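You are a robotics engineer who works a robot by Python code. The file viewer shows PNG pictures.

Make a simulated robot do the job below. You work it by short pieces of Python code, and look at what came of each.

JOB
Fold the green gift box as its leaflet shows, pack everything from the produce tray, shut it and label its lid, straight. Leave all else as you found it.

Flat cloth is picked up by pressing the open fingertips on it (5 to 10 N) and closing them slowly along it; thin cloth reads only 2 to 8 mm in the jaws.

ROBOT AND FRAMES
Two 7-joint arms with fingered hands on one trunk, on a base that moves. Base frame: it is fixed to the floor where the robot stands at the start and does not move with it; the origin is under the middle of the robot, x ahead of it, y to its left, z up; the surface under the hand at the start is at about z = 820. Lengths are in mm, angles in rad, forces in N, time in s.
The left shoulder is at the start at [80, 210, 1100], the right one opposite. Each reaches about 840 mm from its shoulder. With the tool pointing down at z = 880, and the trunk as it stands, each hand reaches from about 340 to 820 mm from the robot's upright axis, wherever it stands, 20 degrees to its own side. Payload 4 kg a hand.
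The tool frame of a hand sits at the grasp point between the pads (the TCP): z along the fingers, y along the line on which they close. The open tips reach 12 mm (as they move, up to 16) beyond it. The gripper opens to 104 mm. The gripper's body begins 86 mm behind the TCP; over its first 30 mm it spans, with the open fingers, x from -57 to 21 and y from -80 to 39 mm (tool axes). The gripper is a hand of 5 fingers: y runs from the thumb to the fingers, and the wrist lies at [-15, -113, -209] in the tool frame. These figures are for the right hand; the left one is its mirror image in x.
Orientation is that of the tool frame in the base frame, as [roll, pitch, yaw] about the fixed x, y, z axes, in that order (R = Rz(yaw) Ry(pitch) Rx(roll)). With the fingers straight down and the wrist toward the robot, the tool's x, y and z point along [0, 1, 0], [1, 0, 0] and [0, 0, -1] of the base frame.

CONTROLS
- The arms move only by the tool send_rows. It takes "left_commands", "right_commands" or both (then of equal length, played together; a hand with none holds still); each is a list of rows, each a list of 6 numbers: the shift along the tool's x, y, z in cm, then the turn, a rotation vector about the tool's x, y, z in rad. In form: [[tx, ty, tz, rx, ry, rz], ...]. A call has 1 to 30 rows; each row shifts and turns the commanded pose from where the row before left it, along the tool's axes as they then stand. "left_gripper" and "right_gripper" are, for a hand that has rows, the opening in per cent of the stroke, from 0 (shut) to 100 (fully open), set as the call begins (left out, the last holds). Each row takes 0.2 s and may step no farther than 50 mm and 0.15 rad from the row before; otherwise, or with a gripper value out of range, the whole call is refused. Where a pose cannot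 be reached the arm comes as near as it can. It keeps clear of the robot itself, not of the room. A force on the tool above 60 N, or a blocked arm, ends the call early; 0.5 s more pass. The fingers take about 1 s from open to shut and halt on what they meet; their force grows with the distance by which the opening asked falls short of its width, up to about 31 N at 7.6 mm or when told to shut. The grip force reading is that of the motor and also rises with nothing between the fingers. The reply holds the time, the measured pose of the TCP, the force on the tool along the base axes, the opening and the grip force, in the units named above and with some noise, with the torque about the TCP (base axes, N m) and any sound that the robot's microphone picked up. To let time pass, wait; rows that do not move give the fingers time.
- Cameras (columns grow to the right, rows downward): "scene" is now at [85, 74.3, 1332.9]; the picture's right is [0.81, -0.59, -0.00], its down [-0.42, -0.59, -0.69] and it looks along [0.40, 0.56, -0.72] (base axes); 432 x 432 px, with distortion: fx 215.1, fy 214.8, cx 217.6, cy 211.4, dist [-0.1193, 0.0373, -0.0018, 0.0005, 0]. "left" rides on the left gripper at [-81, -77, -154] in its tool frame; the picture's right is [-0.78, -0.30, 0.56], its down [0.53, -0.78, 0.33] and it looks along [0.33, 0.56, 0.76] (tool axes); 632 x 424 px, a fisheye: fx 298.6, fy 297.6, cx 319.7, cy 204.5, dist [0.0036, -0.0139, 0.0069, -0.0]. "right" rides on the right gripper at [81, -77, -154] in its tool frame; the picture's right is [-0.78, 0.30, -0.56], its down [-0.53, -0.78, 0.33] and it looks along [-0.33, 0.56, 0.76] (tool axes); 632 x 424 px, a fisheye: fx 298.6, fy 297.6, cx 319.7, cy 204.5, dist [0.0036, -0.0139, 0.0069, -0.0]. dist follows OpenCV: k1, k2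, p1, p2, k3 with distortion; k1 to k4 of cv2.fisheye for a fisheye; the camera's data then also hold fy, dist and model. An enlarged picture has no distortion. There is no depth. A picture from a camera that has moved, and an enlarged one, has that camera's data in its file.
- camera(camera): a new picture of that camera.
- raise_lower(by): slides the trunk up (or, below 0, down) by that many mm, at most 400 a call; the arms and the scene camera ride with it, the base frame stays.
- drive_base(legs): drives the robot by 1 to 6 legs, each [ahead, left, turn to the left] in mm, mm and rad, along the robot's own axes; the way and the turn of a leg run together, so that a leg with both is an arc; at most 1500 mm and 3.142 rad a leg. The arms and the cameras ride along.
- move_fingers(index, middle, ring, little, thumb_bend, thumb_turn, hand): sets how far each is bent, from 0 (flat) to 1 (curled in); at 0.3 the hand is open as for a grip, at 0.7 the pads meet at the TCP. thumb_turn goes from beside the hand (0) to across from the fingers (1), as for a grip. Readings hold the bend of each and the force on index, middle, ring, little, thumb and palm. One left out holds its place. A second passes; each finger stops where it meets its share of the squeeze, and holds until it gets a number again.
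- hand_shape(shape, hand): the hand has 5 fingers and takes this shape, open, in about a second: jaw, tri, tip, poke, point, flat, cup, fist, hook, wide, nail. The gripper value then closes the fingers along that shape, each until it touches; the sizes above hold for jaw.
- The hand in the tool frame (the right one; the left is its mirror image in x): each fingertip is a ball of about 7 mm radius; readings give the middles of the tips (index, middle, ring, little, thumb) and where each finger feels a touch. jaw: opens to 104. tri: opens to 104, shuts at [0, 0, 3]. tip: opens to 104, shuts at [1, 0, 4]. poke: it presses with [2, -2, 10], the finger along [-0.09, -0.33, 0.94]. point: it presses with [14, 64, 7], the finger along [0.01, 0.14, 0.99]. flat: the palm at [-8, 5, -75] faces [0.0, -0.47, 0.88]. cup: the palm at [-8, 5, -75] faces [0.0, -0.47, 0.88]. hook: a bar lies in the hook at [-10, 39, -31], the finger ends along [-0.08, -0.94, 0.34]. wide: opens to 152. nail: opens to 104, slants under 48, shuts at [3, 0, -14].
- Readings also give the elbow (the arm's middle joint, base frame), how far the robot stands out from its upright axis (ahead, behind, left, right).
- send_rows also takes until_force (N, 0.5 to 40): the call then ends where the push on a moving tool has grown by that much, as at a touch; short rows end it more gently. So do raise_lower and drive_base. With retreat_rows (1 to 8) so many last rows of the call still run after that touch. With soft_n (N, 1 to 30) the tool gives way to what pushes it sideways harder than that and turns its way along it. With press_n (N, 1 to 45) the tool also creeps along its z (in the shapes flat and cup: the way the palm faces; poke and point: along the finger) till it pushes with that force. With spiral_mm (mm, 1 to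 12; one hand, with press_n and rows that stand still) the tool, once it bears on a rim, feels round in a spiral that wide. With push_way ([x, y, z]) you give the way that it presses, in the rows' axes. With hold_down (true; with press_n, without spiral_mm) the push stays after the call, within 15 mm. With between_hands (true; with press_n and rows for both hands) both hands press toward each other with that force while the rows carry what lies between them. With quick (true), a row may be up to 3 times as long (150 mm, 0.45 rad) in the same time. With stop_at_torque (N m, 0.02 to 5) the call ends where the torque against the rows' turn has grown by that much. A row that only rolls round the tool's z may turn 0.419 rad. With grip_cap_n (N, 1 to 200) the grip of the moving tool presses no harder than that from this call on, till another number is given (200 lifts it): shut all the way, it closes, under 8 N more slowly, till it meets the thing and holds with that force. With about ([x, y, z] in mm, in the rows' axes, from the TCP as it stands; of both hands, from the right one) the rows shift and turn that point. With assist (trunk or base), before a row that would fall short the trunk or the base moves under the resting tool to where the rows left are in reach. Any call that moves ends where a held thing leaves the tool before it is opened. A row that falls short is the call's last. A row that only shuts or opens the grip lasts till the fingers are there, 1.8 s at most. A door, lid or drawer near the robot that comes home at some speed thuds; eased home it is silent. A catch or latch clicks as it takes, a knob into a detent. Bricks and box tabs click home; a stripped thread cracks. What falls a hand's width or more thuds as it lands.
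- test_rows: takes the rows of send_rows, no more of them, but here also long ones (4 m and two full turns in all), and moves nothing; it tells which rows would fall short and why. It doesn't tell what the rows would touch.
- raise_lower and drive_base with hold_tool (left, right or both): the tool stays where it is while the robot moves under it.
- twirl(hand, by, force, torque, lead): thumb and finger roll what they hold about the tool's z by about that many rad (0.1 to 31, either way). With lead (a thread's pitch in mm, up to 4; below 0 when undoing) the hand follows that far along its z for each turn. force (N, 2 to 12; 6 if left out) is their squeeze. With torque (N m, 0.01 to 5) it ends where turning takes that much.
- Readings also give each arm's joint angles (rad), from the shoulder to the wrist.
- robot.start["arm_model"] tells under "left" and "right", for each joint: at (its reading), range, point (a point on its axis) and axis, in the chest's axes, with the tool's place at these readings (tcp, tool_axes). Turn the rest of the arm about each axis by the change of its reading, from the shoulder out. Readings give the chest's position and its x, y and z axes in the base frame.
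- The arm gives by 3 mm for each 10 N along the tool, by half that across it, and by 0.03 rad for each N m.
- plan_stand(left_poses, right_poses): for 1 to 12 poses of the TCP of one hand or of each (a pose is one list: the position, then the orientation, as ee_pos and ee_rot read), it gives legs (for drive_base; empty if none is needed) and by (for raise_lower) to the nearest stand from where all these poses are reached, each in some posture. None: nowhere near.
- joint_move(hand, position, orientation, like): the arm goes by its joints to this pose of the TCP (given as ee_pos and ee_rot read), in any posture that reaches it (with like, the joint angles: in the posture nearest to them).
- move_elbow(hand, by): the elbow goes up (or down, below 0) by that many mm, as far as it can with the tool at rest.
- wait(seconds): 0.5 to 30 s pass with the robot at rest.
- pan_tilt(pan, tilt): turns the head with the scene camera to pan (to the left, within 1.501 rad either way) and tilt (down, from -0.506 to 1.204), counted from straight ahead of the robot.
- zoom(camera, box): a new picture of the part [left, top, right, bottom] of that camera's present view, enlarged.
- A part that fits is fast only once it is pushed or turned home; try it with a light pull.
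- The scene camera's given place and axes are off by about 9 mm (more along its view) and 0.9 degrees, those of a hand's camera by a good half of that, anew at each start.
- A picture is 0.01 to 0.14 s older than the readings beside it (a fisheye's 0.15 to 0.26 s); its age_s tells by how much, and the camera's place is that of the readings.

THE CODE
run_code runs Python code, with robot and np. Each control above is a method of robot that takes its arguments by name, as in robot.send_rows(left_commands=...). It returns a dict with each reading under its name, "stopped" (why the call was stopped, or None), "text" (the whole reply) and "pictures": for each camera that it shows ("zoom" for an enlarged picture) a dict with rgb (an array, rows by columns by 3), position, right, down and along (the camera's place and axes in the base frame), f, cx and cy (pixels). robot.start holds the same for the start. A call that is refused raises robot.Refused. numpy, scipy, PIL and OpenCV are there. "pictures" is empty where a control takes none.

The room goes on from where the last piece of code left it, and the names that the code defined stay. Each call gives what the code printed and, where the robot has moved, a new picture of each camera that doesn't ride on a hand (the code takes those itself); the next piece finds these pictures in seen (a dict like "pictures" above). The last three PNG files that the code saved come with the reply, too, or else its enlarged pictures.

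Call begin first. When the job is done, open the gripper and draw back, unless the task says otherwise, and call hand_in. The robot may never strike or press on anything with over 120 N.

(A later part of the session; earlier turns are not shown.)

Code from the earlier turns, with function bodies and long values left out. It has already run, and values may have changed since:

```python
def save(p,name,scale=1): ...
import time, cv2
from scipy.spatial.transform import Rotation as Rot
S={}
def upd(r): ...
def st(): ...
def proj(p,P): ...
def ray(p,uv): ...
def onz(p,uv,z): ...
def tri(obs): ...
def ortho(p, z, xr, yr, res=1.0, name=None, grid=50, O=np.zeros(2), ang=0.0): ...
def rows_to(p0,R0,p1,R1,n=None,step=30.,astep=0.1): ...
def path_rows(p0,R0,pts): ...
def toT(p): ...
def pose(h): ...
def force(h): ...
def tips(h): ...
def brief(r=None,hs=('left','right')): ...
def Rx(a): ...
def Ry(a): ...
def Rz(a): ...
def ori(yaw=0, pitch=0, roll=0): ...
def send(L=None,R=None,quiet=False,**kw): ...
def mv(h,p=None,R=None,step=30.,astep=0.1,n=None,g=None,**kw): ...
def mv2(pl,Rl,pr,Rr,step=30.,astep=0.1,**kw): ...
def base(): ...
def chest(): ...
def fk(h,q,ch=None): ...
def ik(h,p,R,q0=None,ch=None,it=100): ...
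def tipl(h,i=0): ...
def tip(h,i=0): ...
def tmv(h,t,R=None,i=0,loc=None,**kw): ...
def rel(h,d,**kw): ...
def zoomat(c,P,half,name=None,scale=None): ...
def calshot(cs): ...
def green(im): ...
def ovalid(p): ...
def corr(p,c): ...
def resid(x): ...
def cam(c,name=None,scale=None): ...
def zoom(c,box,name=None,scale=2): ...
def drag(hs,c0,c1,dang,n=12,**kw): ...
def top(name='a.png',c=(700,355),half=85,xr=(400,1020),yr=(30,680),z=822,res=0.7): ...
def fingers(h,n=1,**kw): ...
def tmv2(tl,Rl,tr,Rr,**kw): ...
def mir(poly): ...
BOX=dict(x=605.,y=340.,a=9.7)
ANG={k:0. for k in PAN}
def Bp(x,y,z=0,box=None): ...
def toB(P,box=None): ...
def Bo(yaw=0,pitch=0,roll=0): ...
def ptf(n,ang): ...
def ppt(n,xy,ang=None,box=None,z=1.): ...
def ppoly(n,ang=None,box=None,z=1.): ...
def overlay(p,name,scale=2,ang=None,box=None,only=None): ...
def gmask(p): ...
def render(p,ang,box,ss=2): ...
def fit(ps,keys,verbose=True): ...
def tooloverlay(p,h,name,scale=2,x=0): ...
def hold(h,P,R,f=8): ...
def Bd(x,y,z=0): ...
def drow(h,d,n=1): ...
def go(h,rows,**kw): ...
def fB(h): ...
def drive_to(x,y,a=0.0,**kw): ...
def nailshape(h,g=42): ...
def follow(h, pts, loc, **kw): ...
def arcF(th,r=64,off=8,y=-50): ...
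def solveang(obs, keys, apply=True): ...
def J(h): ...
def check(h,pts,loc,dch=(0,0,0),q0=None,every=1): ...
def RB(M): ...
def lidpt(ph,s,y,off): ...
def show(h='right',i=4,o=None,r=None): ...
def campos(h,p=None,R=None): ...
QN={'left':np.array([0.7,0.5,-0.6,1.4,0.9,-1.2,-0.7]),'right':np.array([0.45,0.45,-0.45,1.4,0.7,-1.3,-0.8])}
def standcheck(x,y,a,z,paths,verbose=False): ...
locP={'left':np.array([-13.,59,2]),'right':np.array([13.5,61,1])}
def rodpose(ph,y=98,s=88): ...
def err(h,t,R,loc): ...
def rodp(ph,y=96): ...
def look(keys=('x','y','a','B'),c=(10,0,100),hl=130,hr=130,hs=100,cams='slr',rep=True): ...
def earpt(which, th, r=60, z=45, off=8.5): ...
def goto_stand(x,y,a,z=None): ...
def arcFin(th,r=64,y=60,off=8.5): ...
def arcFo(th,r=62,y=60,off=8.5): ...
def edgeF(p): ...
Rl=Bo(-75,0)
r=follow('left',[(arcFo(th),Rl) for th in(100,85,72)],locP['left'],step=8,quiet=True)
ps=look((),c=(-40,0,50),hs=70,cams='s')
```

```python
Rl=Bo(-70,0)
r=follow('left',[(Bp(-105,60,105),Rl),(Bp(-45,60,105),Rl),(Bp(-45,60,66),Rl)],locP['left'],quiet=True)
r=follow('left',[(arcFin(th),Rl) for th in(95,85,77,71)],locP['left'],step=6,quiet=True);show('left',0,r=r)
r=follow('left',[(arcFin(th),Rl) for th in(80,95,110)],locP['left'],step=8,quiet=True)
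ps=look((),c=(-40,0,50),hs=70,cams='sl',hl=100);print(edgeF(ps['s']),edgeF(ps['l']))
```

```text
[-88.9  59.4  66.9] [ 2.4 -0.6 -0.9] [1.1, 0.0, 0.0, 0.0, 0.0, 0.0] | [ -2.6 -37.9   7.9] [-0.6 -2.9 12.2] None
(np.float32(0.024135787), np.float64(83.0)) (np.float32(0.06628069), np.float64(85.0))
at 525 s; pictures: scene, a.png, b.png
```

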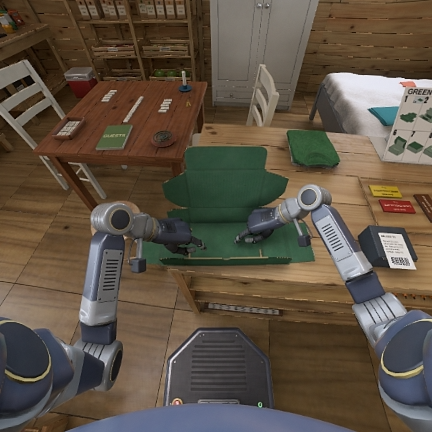

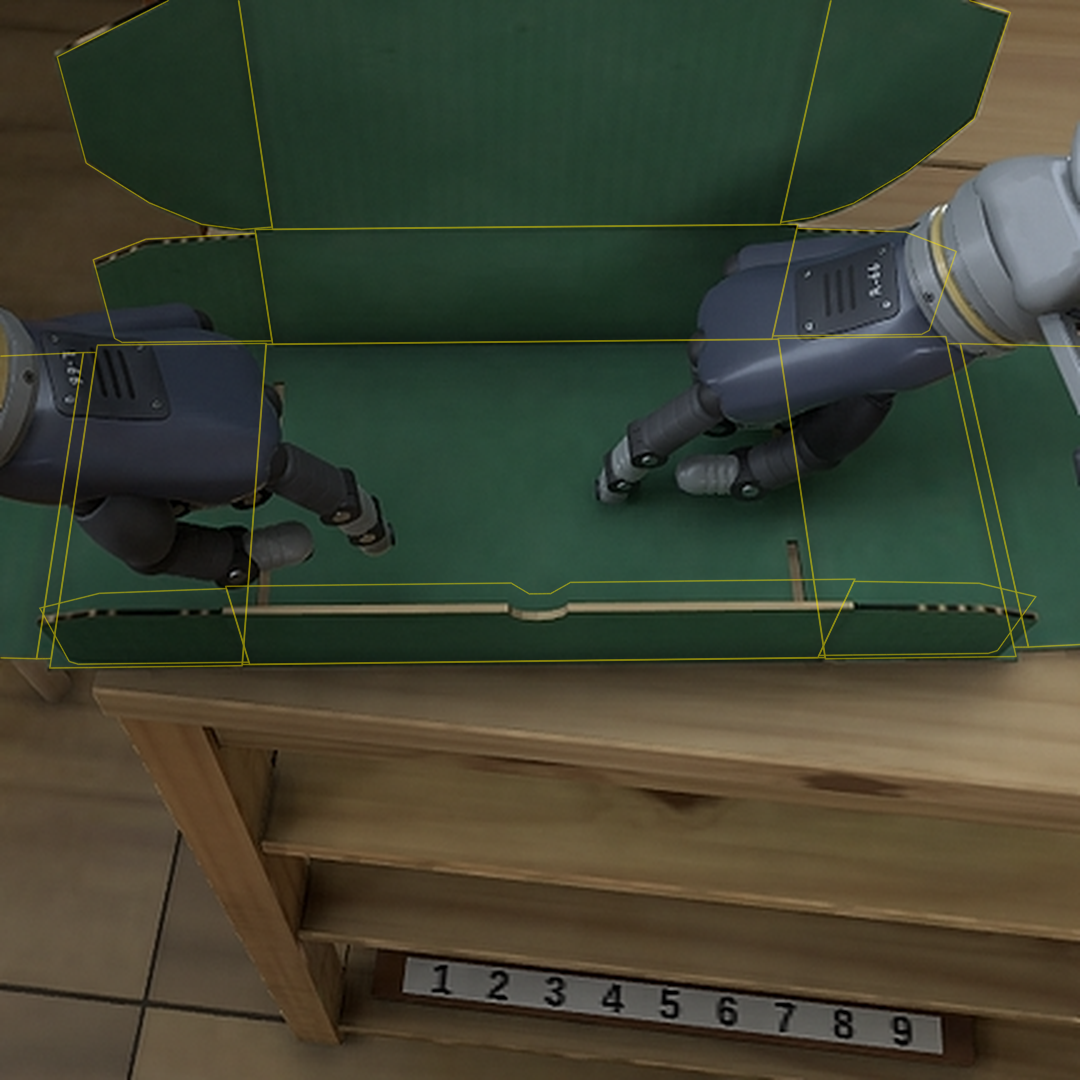

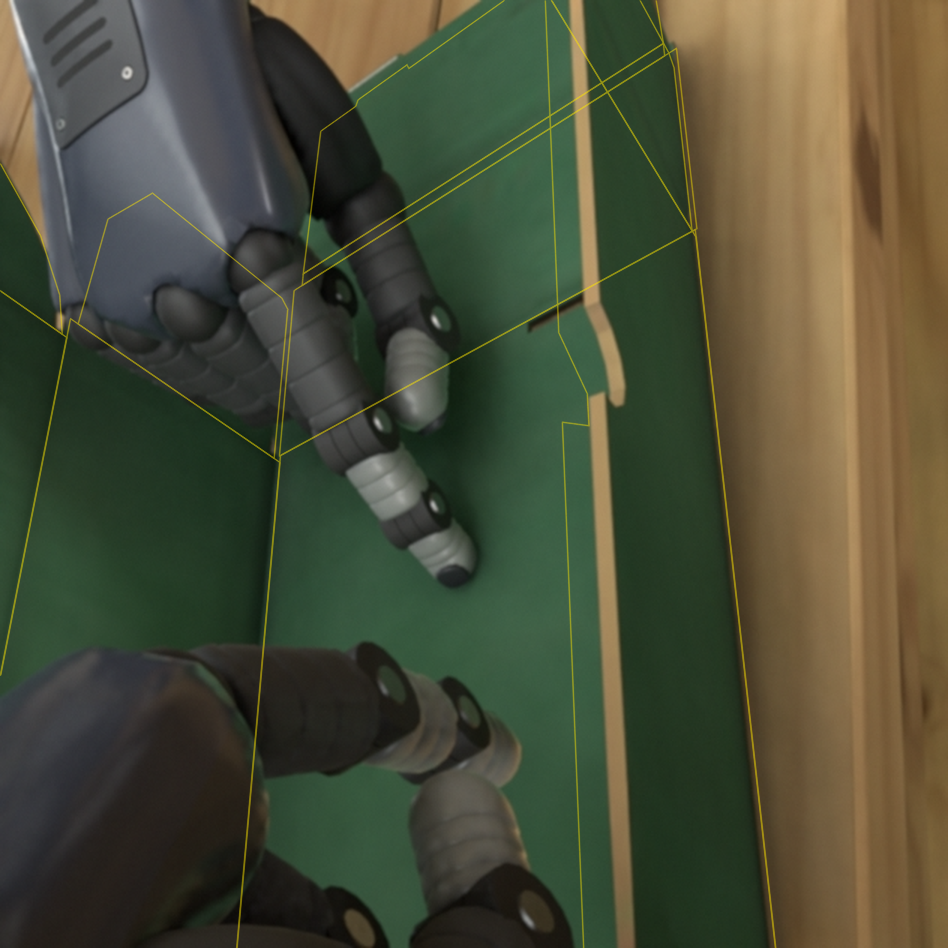

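```python
ANG['F']=85
Rl=Bo(-60,0)
r=follow('left',[(Bp(-50,70,115),Rl),(Bp(-105,178,115),Rl),(Bp(-105,178,45),Rl)],locP['left'],quiet=True);show('left',0,r=r);J('left')
for ths in[(0,10,20),(35,50),(65,80),(95,110),(118,125)]:
    r=follow('left',[(earpt('FL',th),Rl) for th in ths],locP['left'],step=8,quiet=True);print(ths[-1],end=' ');show('left',0,r=r)
    ANG['F']=90
r=follow('left',[(earpt('FL',th),Rl) for th in(110,95,80,65)],locP['left'],step=8,quiet=True)
r=follow('left',[(earpt('FL',65)+Bd(0,20,70),Rl)],locP['left'],quiet=True)
ANG['eFL']=90
ps=look((),c=(-30,80,50),hs=55,cams='sl',hl=100)
```

```text
[-106.7  178.8   47.9] [0.1 1.  0.1] [0.1, 0.0, 0.1, 0.1, 0.0, 0.0] | [ -1.6 -37.2   6.8] [-0.5 -2.2 10.7] None
left q [ 1.58  1.42 -2.2   2.1   1.48 -0.55 -0.63] elbow [ 104.  968. 1198.]
20 [-69.3 177.4  44.3] [-1.8  0.8 -0.2] [0.9, 0.0, 0.0, 0.0, 0.0, 0.1] | [ -1.8 -37.2   6.6] [-0.6 -2.6 10.5] None
50 [-39.1 168.3  45.2] [-3.8  5.6  2.5] [6.9, 0.0, 0.1, 0.1, 0.0, 0.0] | [  0.  -37.    9.8] [ 3.3 -2.3 13.7] None
80 [-17.7 133.1  46.9] [-1.   4.2  1.5] [3.7, 0.1, 0.0, 0.0, 0.1, 0.0] | [ -0.4 -38.9   8.3] [ 3.9 -3.7 12. ] None
110 [-16.4 104.1  46.9] [ 0.9  1.3 -0.1] [1.4, 0.0, 0.0, 0.1, 0.0, 0.0] | [ -1.2 -38.2   7.2] [ 3.9 -3.7 11. ] None
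125 [-23.3  90.2  45.7] [0.9 1.2 0.1] [1.5, 0.0, 0.0, 0.1, 0.3, 0.0] | [ -2.1 -37.2   7.2] [ 3.  -4.9 11.1] None
at 543 s; pictures: scene, a.png, b.png
```

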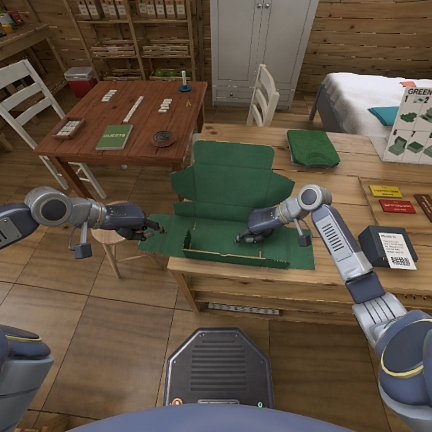

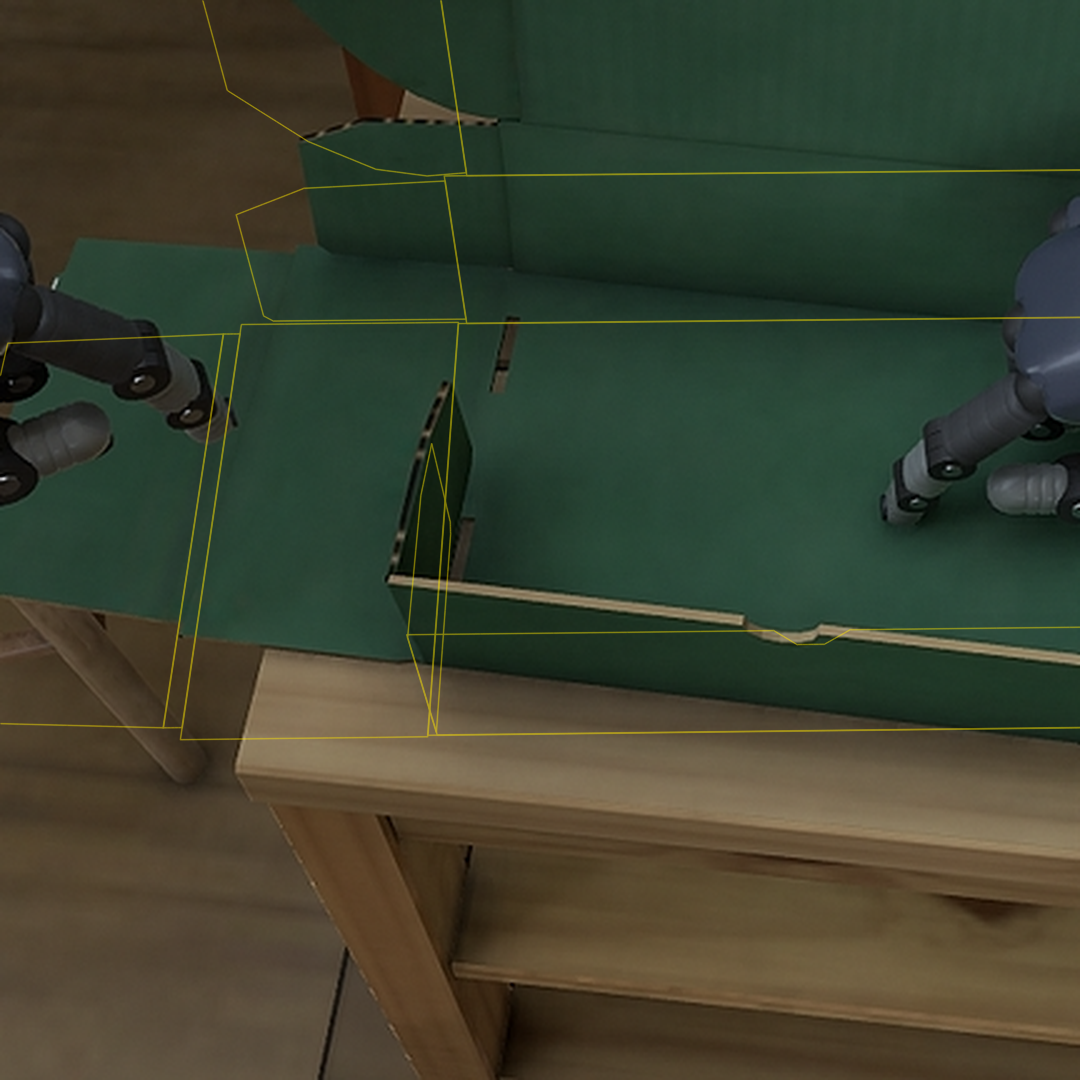

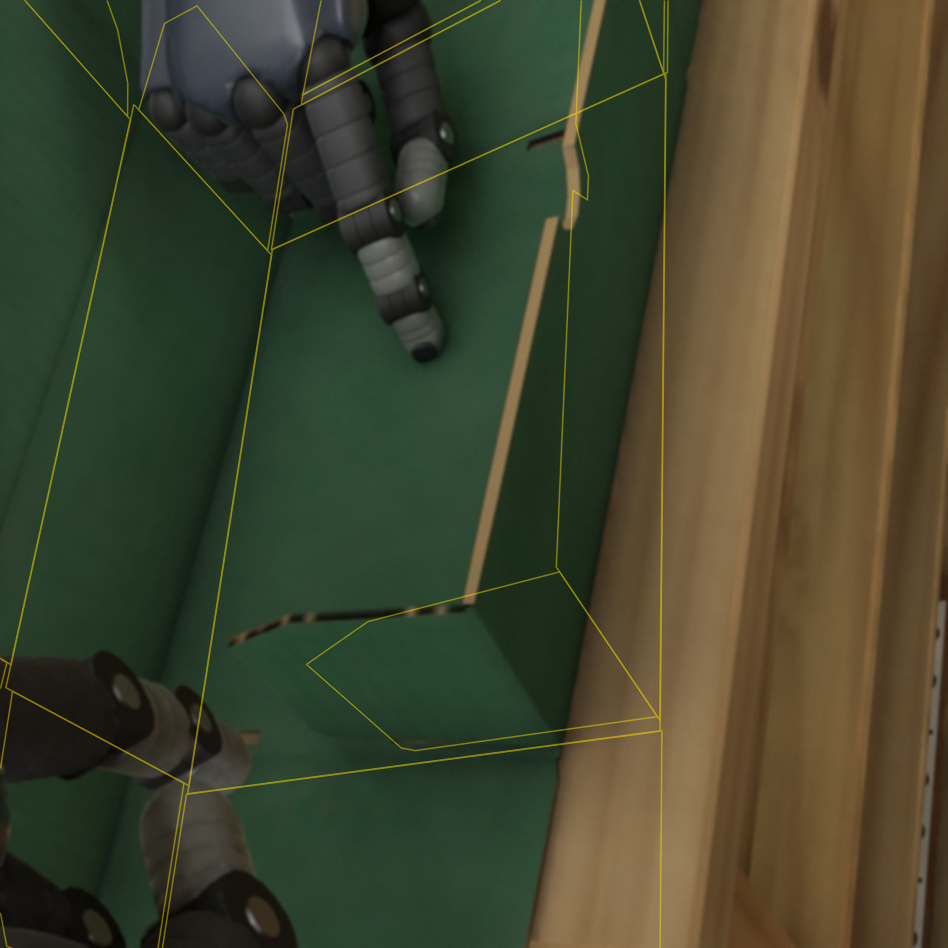

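```python
BOX.update(x=538,y=480,a=0)
ps=look(('x','y','a','B'),hl=150,hr=170,cams='sl');print(edgeF(ps['s']));show('left',0)
```

```text
{'x': 542.8, 'y': 475.5, 'a': -1.0} {'B': 82.8}
(np.float32(0.0027083065), np.float64(83.5))
[-62.1 167.8 117.8] [ 0.4 -0.8  0.1] [0.0, 0.0, 0.1, 0.0, 0.0, 0.0] | [ -7.9 -33.8   7.4] [ 1.  -3.  12.1] None
at 543 s; pictures: scene, a.png, b.png
```

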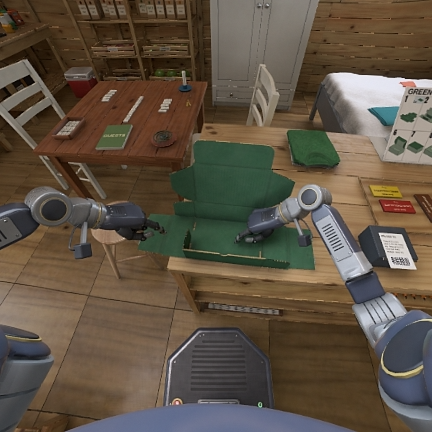

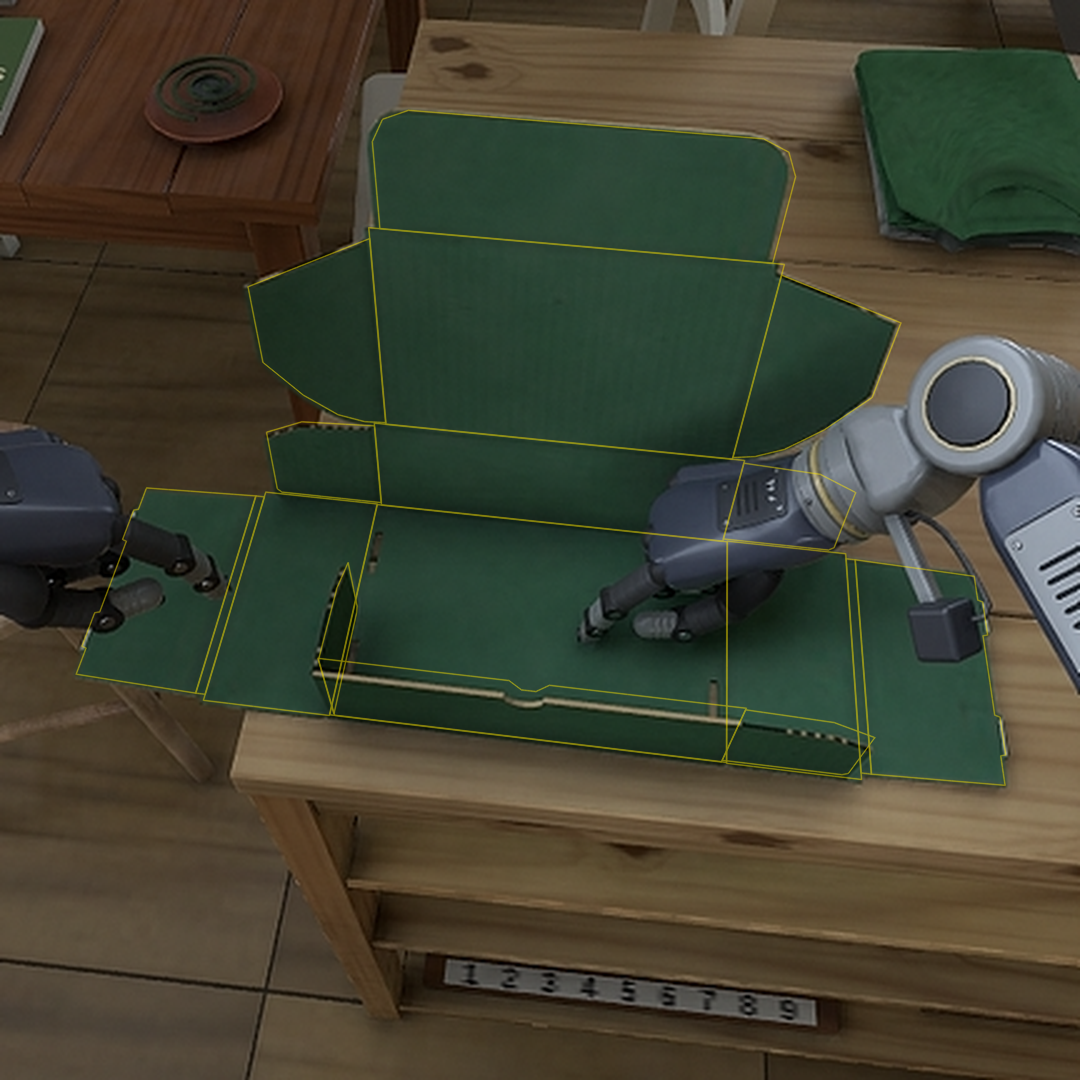

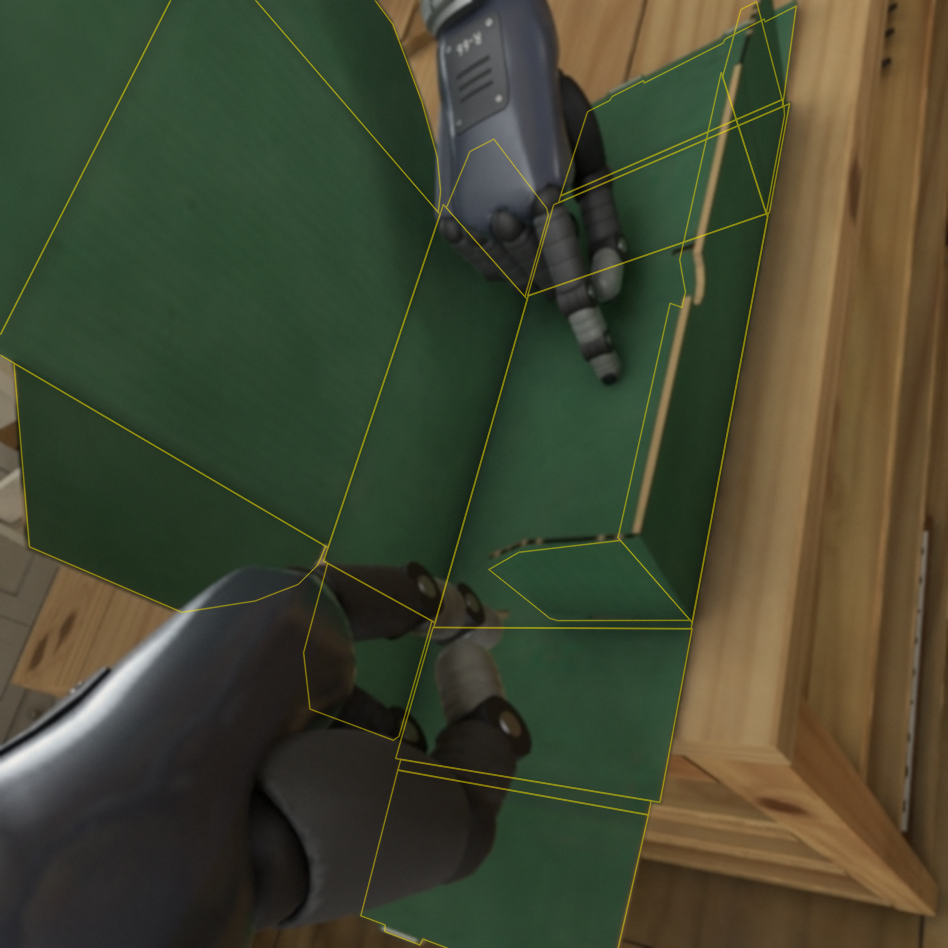

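```python
ANG['F']=83.5;ANG['eFL']=92
def doear(h,which,Rl,z=20,top=127,fmax=4.5):
    for ths in[(-3,8,18),(28,38),(50,62),(75,88),(100,112),(120,top)]:
        r=follow(h,[(earpt(which,th,z=z),Rl) for th in ths],locP[h],step=8,quiet=True);print(ths[-1],end=' ');show(h,0,r=r)
        if max(S[h+'_finger forces'])>fmax: print('too hard');return False
    r=follow(h,[(earpt(which,th,z=z),Rl) for th in(110,95,80,68)],locP[h],step=8,quiet=True)
    return True
Rl=Bo(-70,10)
r=follow('left',[(Bp(0,250,110),Rl),(Bp(97,235,40),Rl),(Bp(97,225,20),Rl)],locP['left'],quiet=True)
r=follow('left',[(Bp(97,177,20),Rl)],locP['left'],until_force=3,quiet=True);show('left',0,r=r);J('left')
ok=doear('left','BL',Rl)
if ok: r=follow('left',[(Bp(-10,215,40),Rl),(Bp(-30,215,110),Rl)],locP['left'],quiet=True)
ANG['eBL']=90
ps=look(('x','y','a','B'),c=(20,60,70),hl=150,hs=80,cams='sl')
```

```text
[ 98.2 177.8  22.7] [-0.4  1.   0. ] [0.1, 0.0, 0.1, 0.0, 0.0, 0.0] | [ -6.8 -34.4   9.1] [ 0.9 -0.3 10.4] None
left q [ 0.74  1.13 -1.6   0.84  2.13 -1.09 -1.55] elbow [ 315.  887. 1105.]
18 [ 71.2 176.9  22.4] [ 1.3 -0.3 -1.1] [0.7, 0.0, 0.1, 0.0, 0.0, 0.1] | [ -6.5 -35.2   8.2] [ 0.8 -0.7 12.4] None
38 [ 47.8 172.9  21.3] [0.7 0.5 0. ] [1.1, 0.1, 0.0, 0.0, 0.1, 0.0] | [ -6.1 -34.8   7.4] [ 1.5 -1.8 11.4] None
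62 [ 31.7 153.3  21.1] [ 1.  -0.1  0.2] [1.1, 0.0, 0.0, 0.0, 0.1, 0.1] | [ -6.1 -35.    7.9] [ 1.  -2.2 12.9] None
88 [ 21.2 128.2  18.3] [ 0.1  0.8 -0.2] [0.7, 0.1, 0.1, 0.0, 0.1, 0.0] | [ -6.2 -34.7   7.4] [ 0.9 -1.1 11.6] None
112 [ 21.1 101.2  21.6] [-0.   1.1 -0.2] [0.9, 0.0, 0.1, 0.0, 0.0, 0.0] | [ -6.4 -34.7   8.8] [ 0.6 -1.2 11.5] None
127 [24.1 88.1 22. ] [-0.5  0.7  0.5] [0.9, 0.0, 0.0, 0.0, 0.0, 0.1] | [ -7.1 -33.3   7.7] [ 1.1 -2.5 11.1] None
{'x': 543.0, 'y': 473.4, 'a': -0.8} {'B': 82.1}
at 562 s; pictures: scene, a.png, b.png
```

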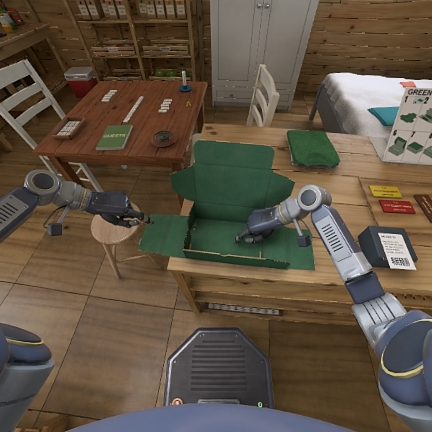

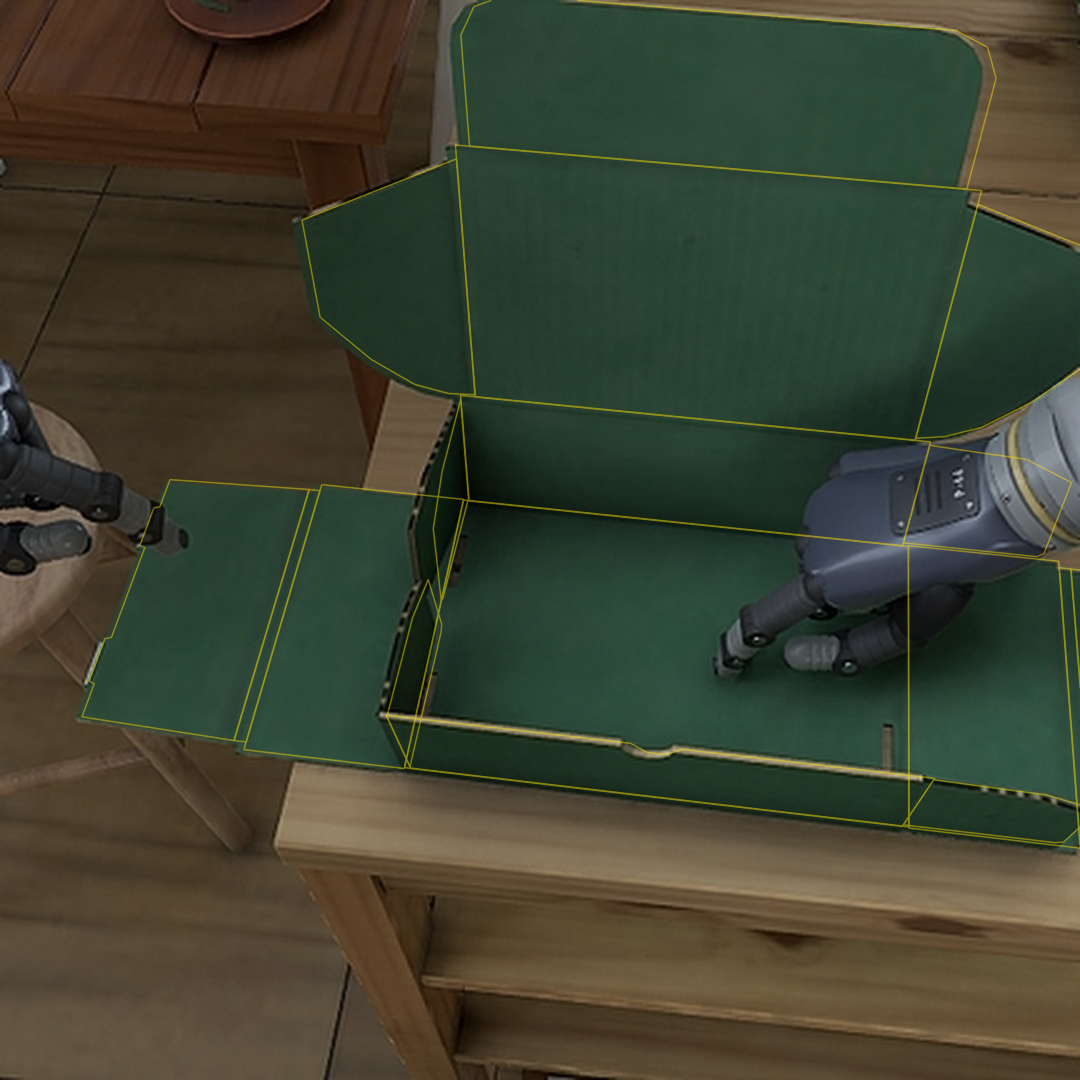

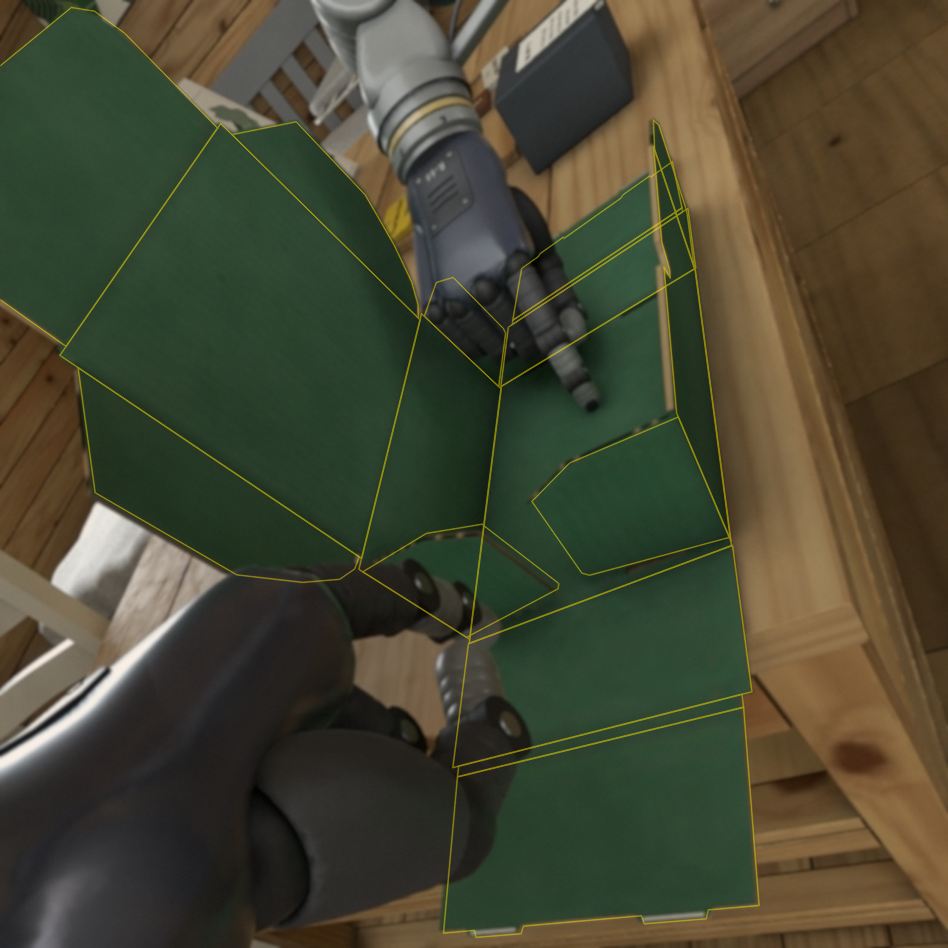

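```python
ANG['eBL']=84
fit([ps['s']],['x','y','a'])
rel('right',Bd(-5,-10,115),quiet=True)
Rr=Bo(62,5)
tmv('right',Bp(-108,-180,115),Rr,quiet=True);J('right')
tmv('left',Bp(-10,-2,125),Bo(-78,-10),quiet=True)
hold('left',Bp(-10,-2,9),Bo(-78,-10),13);J('left')
locP['right']=np.array([13.5,61.5,1.])
r=follow('right',[(Bp(-100,-178,20),Rr)],locP['right'],until_force=3,quiet=True);show('right',0,r=r)
ok=doear('right','FR',Bo(72,5),top=129)
if ok: r=follow('right',[(Bp(-10,-205,40),Bo(70,10))],locP['right'],quiet=True)
ANG['eFR']=88
ps=look(('x','y','a'),c=(0,-60,60),hs=75,cams='s')
```

```text
{'x': 541.3, 'y': 476.3, 'a': -0.8} {}
right q [ 1.77  1.68 -2.16  2.18  2.08 -0.49 -1.11] elbow [ 151.  -40. 1276.]
hold left [-6.7 -2.6  7.8] [-1.4  3.2 12.6] [12.3, 0.0, 0.0, 0.0, 0.0, 0.0] None
left q [ 0.51  1.34 -1.94  1.46  1.68 -0.76 -0.63] elbow [ 379.  854. 1169.]
[ -97.8 -178.4   22.9] [ 0.4  0.5 -0.1] [0.0, 0.1, 0.0, 0.1, 0.1, 0.1] | [-7.  -2.8  7.9] [-1.1  2.6 13.6] None
18 [ -72.2 -174.1   21.4] [-1.2  0.2 -0.1] [1.0, 0.1, 0.0, 0.1, 0.0, 0.1] | [-6.8 -1.8  8.8] [-1.2  3.3 12.2] None
38 [ -49.5 -167.3   19.8] [-1.3 -0.6  0.2] [1.2, 0.0, 0.0, 0.0, 0.0, 0.0] | [-6.7 -2.5  9. ] [-0.3  2.2 14.1] None
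62 [ -29.1 -150.7   22.4] [-0.7 -0.1  0.3] [0.9, 0.1, 0.1, 0.1, 0.1, 0.0] | [-6.4 -2.3  8.7] [-0.7  2.3 12.3] None
88 [ -21.5 -127.4   21.6] [ 0.6 -1.3  0.3] [0.8, 0.1, 0.0, 0.1, 0.1, 0.1] | [-7.7 -2.2  8.7] [-1.2  3.  13.4] None
112 [ -19.7 -100.3   21.5] [ 0.3 -1.8 -0.6] [0.7, 0.0, 0.0, 0.1, 0.0, 0.0] | [-7.9 -2.3  8.7] [-1.2  1.5 12.4] None
129 [-28.1 -84.8  20.2] [-0.2 -1.7 -0.2] [1.2, 0.0, 0.0, 0.1, 0.0, 0.1] | [-8.7 -0.6  8.4] [-0.3  3.  13.5] None
{'x': 540.5, 'y': 476.2, 'a': -0.6} {}
at 591 s; pictures: scene, a.png
```

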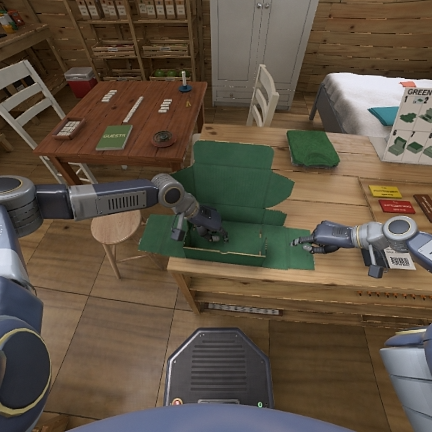

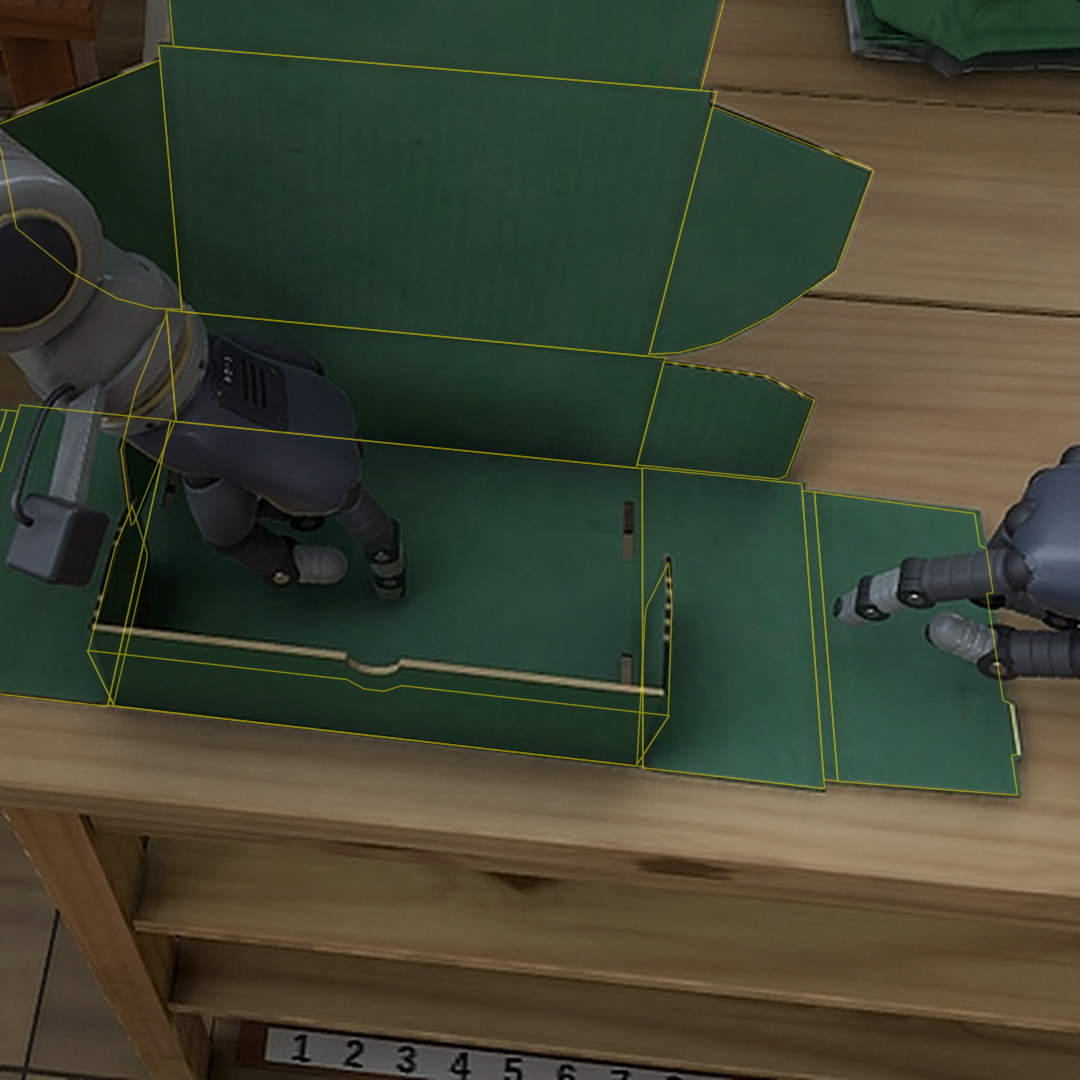

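```python
ANG['F']=90
Rr=Bo(70,10)
r=follow('right',[(Bp(10,-235,35),Rr),(Bp(98,-225,20),Rr)],locP['right'],quiet=True)
r=follow('right',[(Bp(98,-177,20),Rr)],locP['right'],until_force=3,quiet=True);show('right',0,r=r);J('right')
ok=doear('right','BR',Rr,top=130)
if ok: r=follow('right',[(Bp(-10,-215,40),Rr),(Bp(-30,-215,110),Rr)],locP['right'],quiet=True)
ANG['eBR']=88
ps=look(('x','y','a'),c=(20,-40,70),hr=130,hs=80,cams='sr')
```

```text
[  98.9 -176.3   20.5] [-0.1 -0.7 -0.7] [0.1, 0.1, 0.0, 0.1, 0.0, 0.0] | [-7.9 -1.5  7.7] [-0.5  1.7 12.7] None
right q [ 1.14  1.21 -1.89  1.18  2.25 -0.84 -1.47] elbow [ 329.    2. 1135.]
18 [  70.8 -175.6   23.3] [ 1.1  0.2 -0.1] [0.8, 0.0, 0.0, 0.0, 0.0, 0.0] | [-7.9 -1.8  7.7] [-0.3  1.4 12.1] None
38 [  49.8 -167.9   20.7] [ 1.3 -0.3  0.6] [1.0, 0.0, 0.0, 0.0, 0.0, 0.0] | [-7.6 -2.2  7.7] [-0.5  3.1 13.9] None
62 [  29.9 -151.    21.9] [ 0.2 -1.  -0.2] [1.1, 0.0, 0.0, 0.0, 0.0, 0.1] | [-7.9 -1.9  8. ] [-0.3  2.6 14.9] None
88 [  20.3 -126.5   22.1] [-0.3 -0.6  0.2] [0.8, 0.0, 0.1, 0.0, 0.0, 0.0] | [-7.7 -2.   7.9] [-0.6  1.6 12.6] None
112 [  21.  -100.8   18.4] [ 0.6 -1.2  0.3] [1.0, 0.0, 0.0, 0.1, 0.0, 0.0] | [-7.7 -2.   8. ] [ 0.6  1.2 13. ] None
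130 [ 30.1 -83.1  21.7] [-0.2 -1.6 -0.4] [1.0, 0.0, 0.0, 0.0, 0.1, 0.0] | [-7.8 -2.1  8.1] [ 0.3  2.  12.6] None
{'x': 543.1, 'y': 475.3, 'a': -1.2} {}
at 608 s; pictures: scene, a.png, c.png
```

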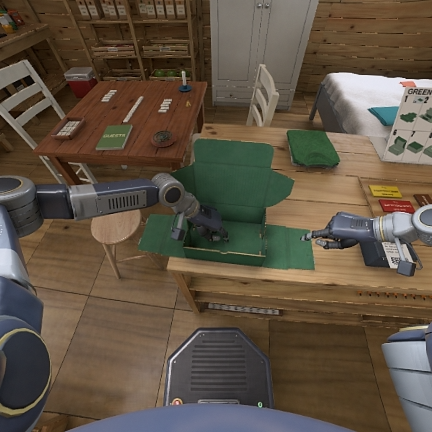

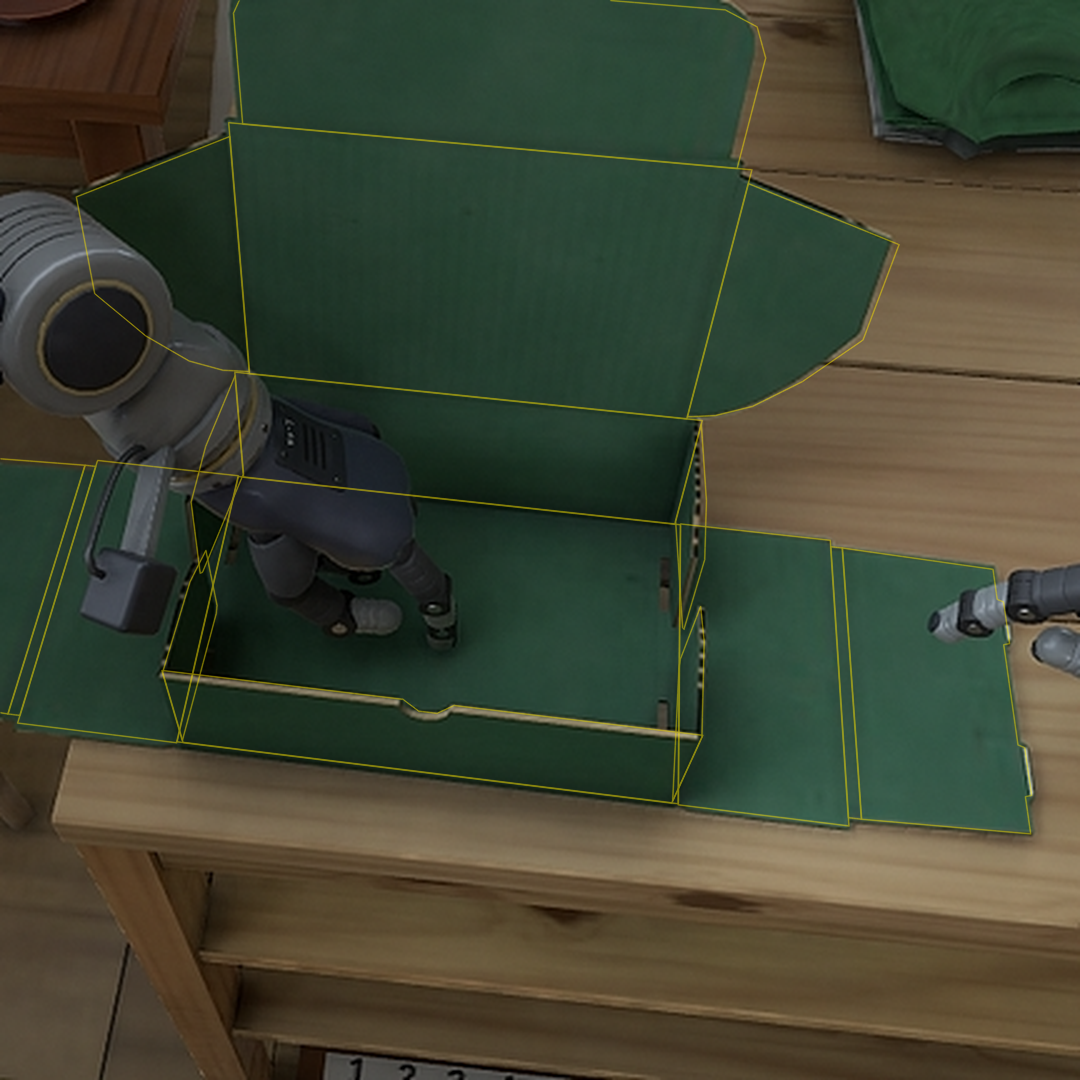

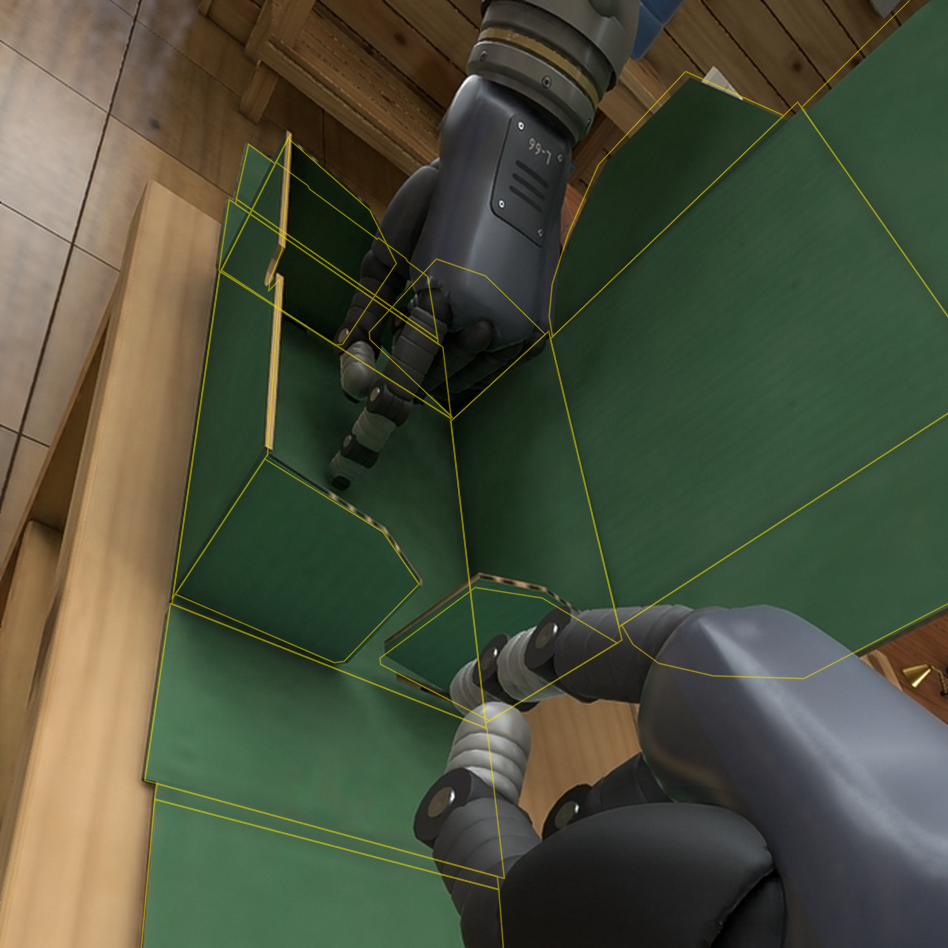

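```python
ANG['eBR']=92
rel('left',Bd(0,5,120),quiet=True)
tmv('left',Bp(-30,230,150),Bo(-55,15),quiet=True)
ps=look(('x','y','a','B','dL'),hl=150,hr=150)
fit([ps['s']],['x','y','a'])
D=toB(ppoly('dL'));print(D.round(1),np.hypot(D[:,1]-119.5,D[:,2]).round(0))
def wingpt(al,s=150,off=9,x=-10,side=1):
    t=np.radians(al);return Bp(x,side*(119.5+s*np.cos(t)+off*np.sin(t)),1+s*np.sin(t)-off*np.cos(t))
def wingR(al,side=1): return Bo(-side*np.interp(al,[0,90],[50,72]),np.interp(al,[0,55,90],[55,42,28]))
PW=[(wingpt(al),wingR(al)) for al in(-4,20,45,70,90)]
check('left',PW,locP['left']);print();check('left',PW,locP['left'],q0=QN['left'])
```

```text
{'x': 542.5, 'y': 475.9, 'a': -1.0} {'B': 80.7, 'dL': 17.4}
{'x': 541.4, 'y': 476.3, 'a': -0.7} {}
[[ 90.5 109.   80.4]
 [ 87.  121.4  83.9]
 [ 83.5 136.7  93.5]
 [ 80.6 154.8 114.1]
 [ 78.6 173.9 144.6]
 [ 86.1 173.9 200.1]
 [109.5 109.  221.2]] [ 81.  84.  95. 119. 154. 207. 221.]
0 err 0 0.0 [ 0.96  0.67 -1.32  0.21  2.62 -1.66 -2.39] elbow [221. 840. 991.] wrist [384. 975. 777.]
1 err 0 0.0 [ 1.29  0.73 -1.48  0.74  2.46 -1.46 -2.1 ] elbow [ 164.  868. 1003.] wrist [403. 983. 862.]
2 err 0 0.0 [ 1.38  0.83 -1.55  1.08  2.37 -1.34 -1.85] elbow [ 149.  892. 1026.] wrist [430. 963. 947.]
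3 err 0 0.0 [ 1.34  0.96 -1.6   1.35  2.29 -1.2  -1.62] elbow [ 161.  917. 1058.] wrist [ 460.  913. 1025.]
4 err 0 0.0 [ 1.22  1.09 -1.63  1.49  2.21 -1.08 -1.43] elbow [ 194.  932. 1090.] wrist [ 485.  857. 1073.]

0 err 0 0.0 [ 0.87  0.61 -0.41  0.21  1.8  -1.72 -2.34] elbow [231. 804. 972.] wrist [384. 975. 777.]
1 err 0 0.0 [ 1.01  0.49 -0.48  0.74  1.7  -1.72 -1.96] elbow [196. 786. 955.] wrist [403. 983. 862.]
2 err 0 0.0 [ 1.02  0.46 -0.53  1.08  1.63 -1.73 -1.68] elbow [191. 780. 952.] wrist [430. 963. 947.]
3 err 0 0.0 [ 0.96  0.47 -0.6   1.35  1.56 -1.71 -1.43] elbow [199. 782. 954.] wrist [ 460.  913. 1025.]
4 err 0 0.0 [ 0.87  0.52 -0.67  1.49  1.48 -1.68 -1.26] elbow [215. 789. 960.] wrist [ 485.  857. 1074.]
at 612 s; pictures: scene, a.png, b.png, c.png
```

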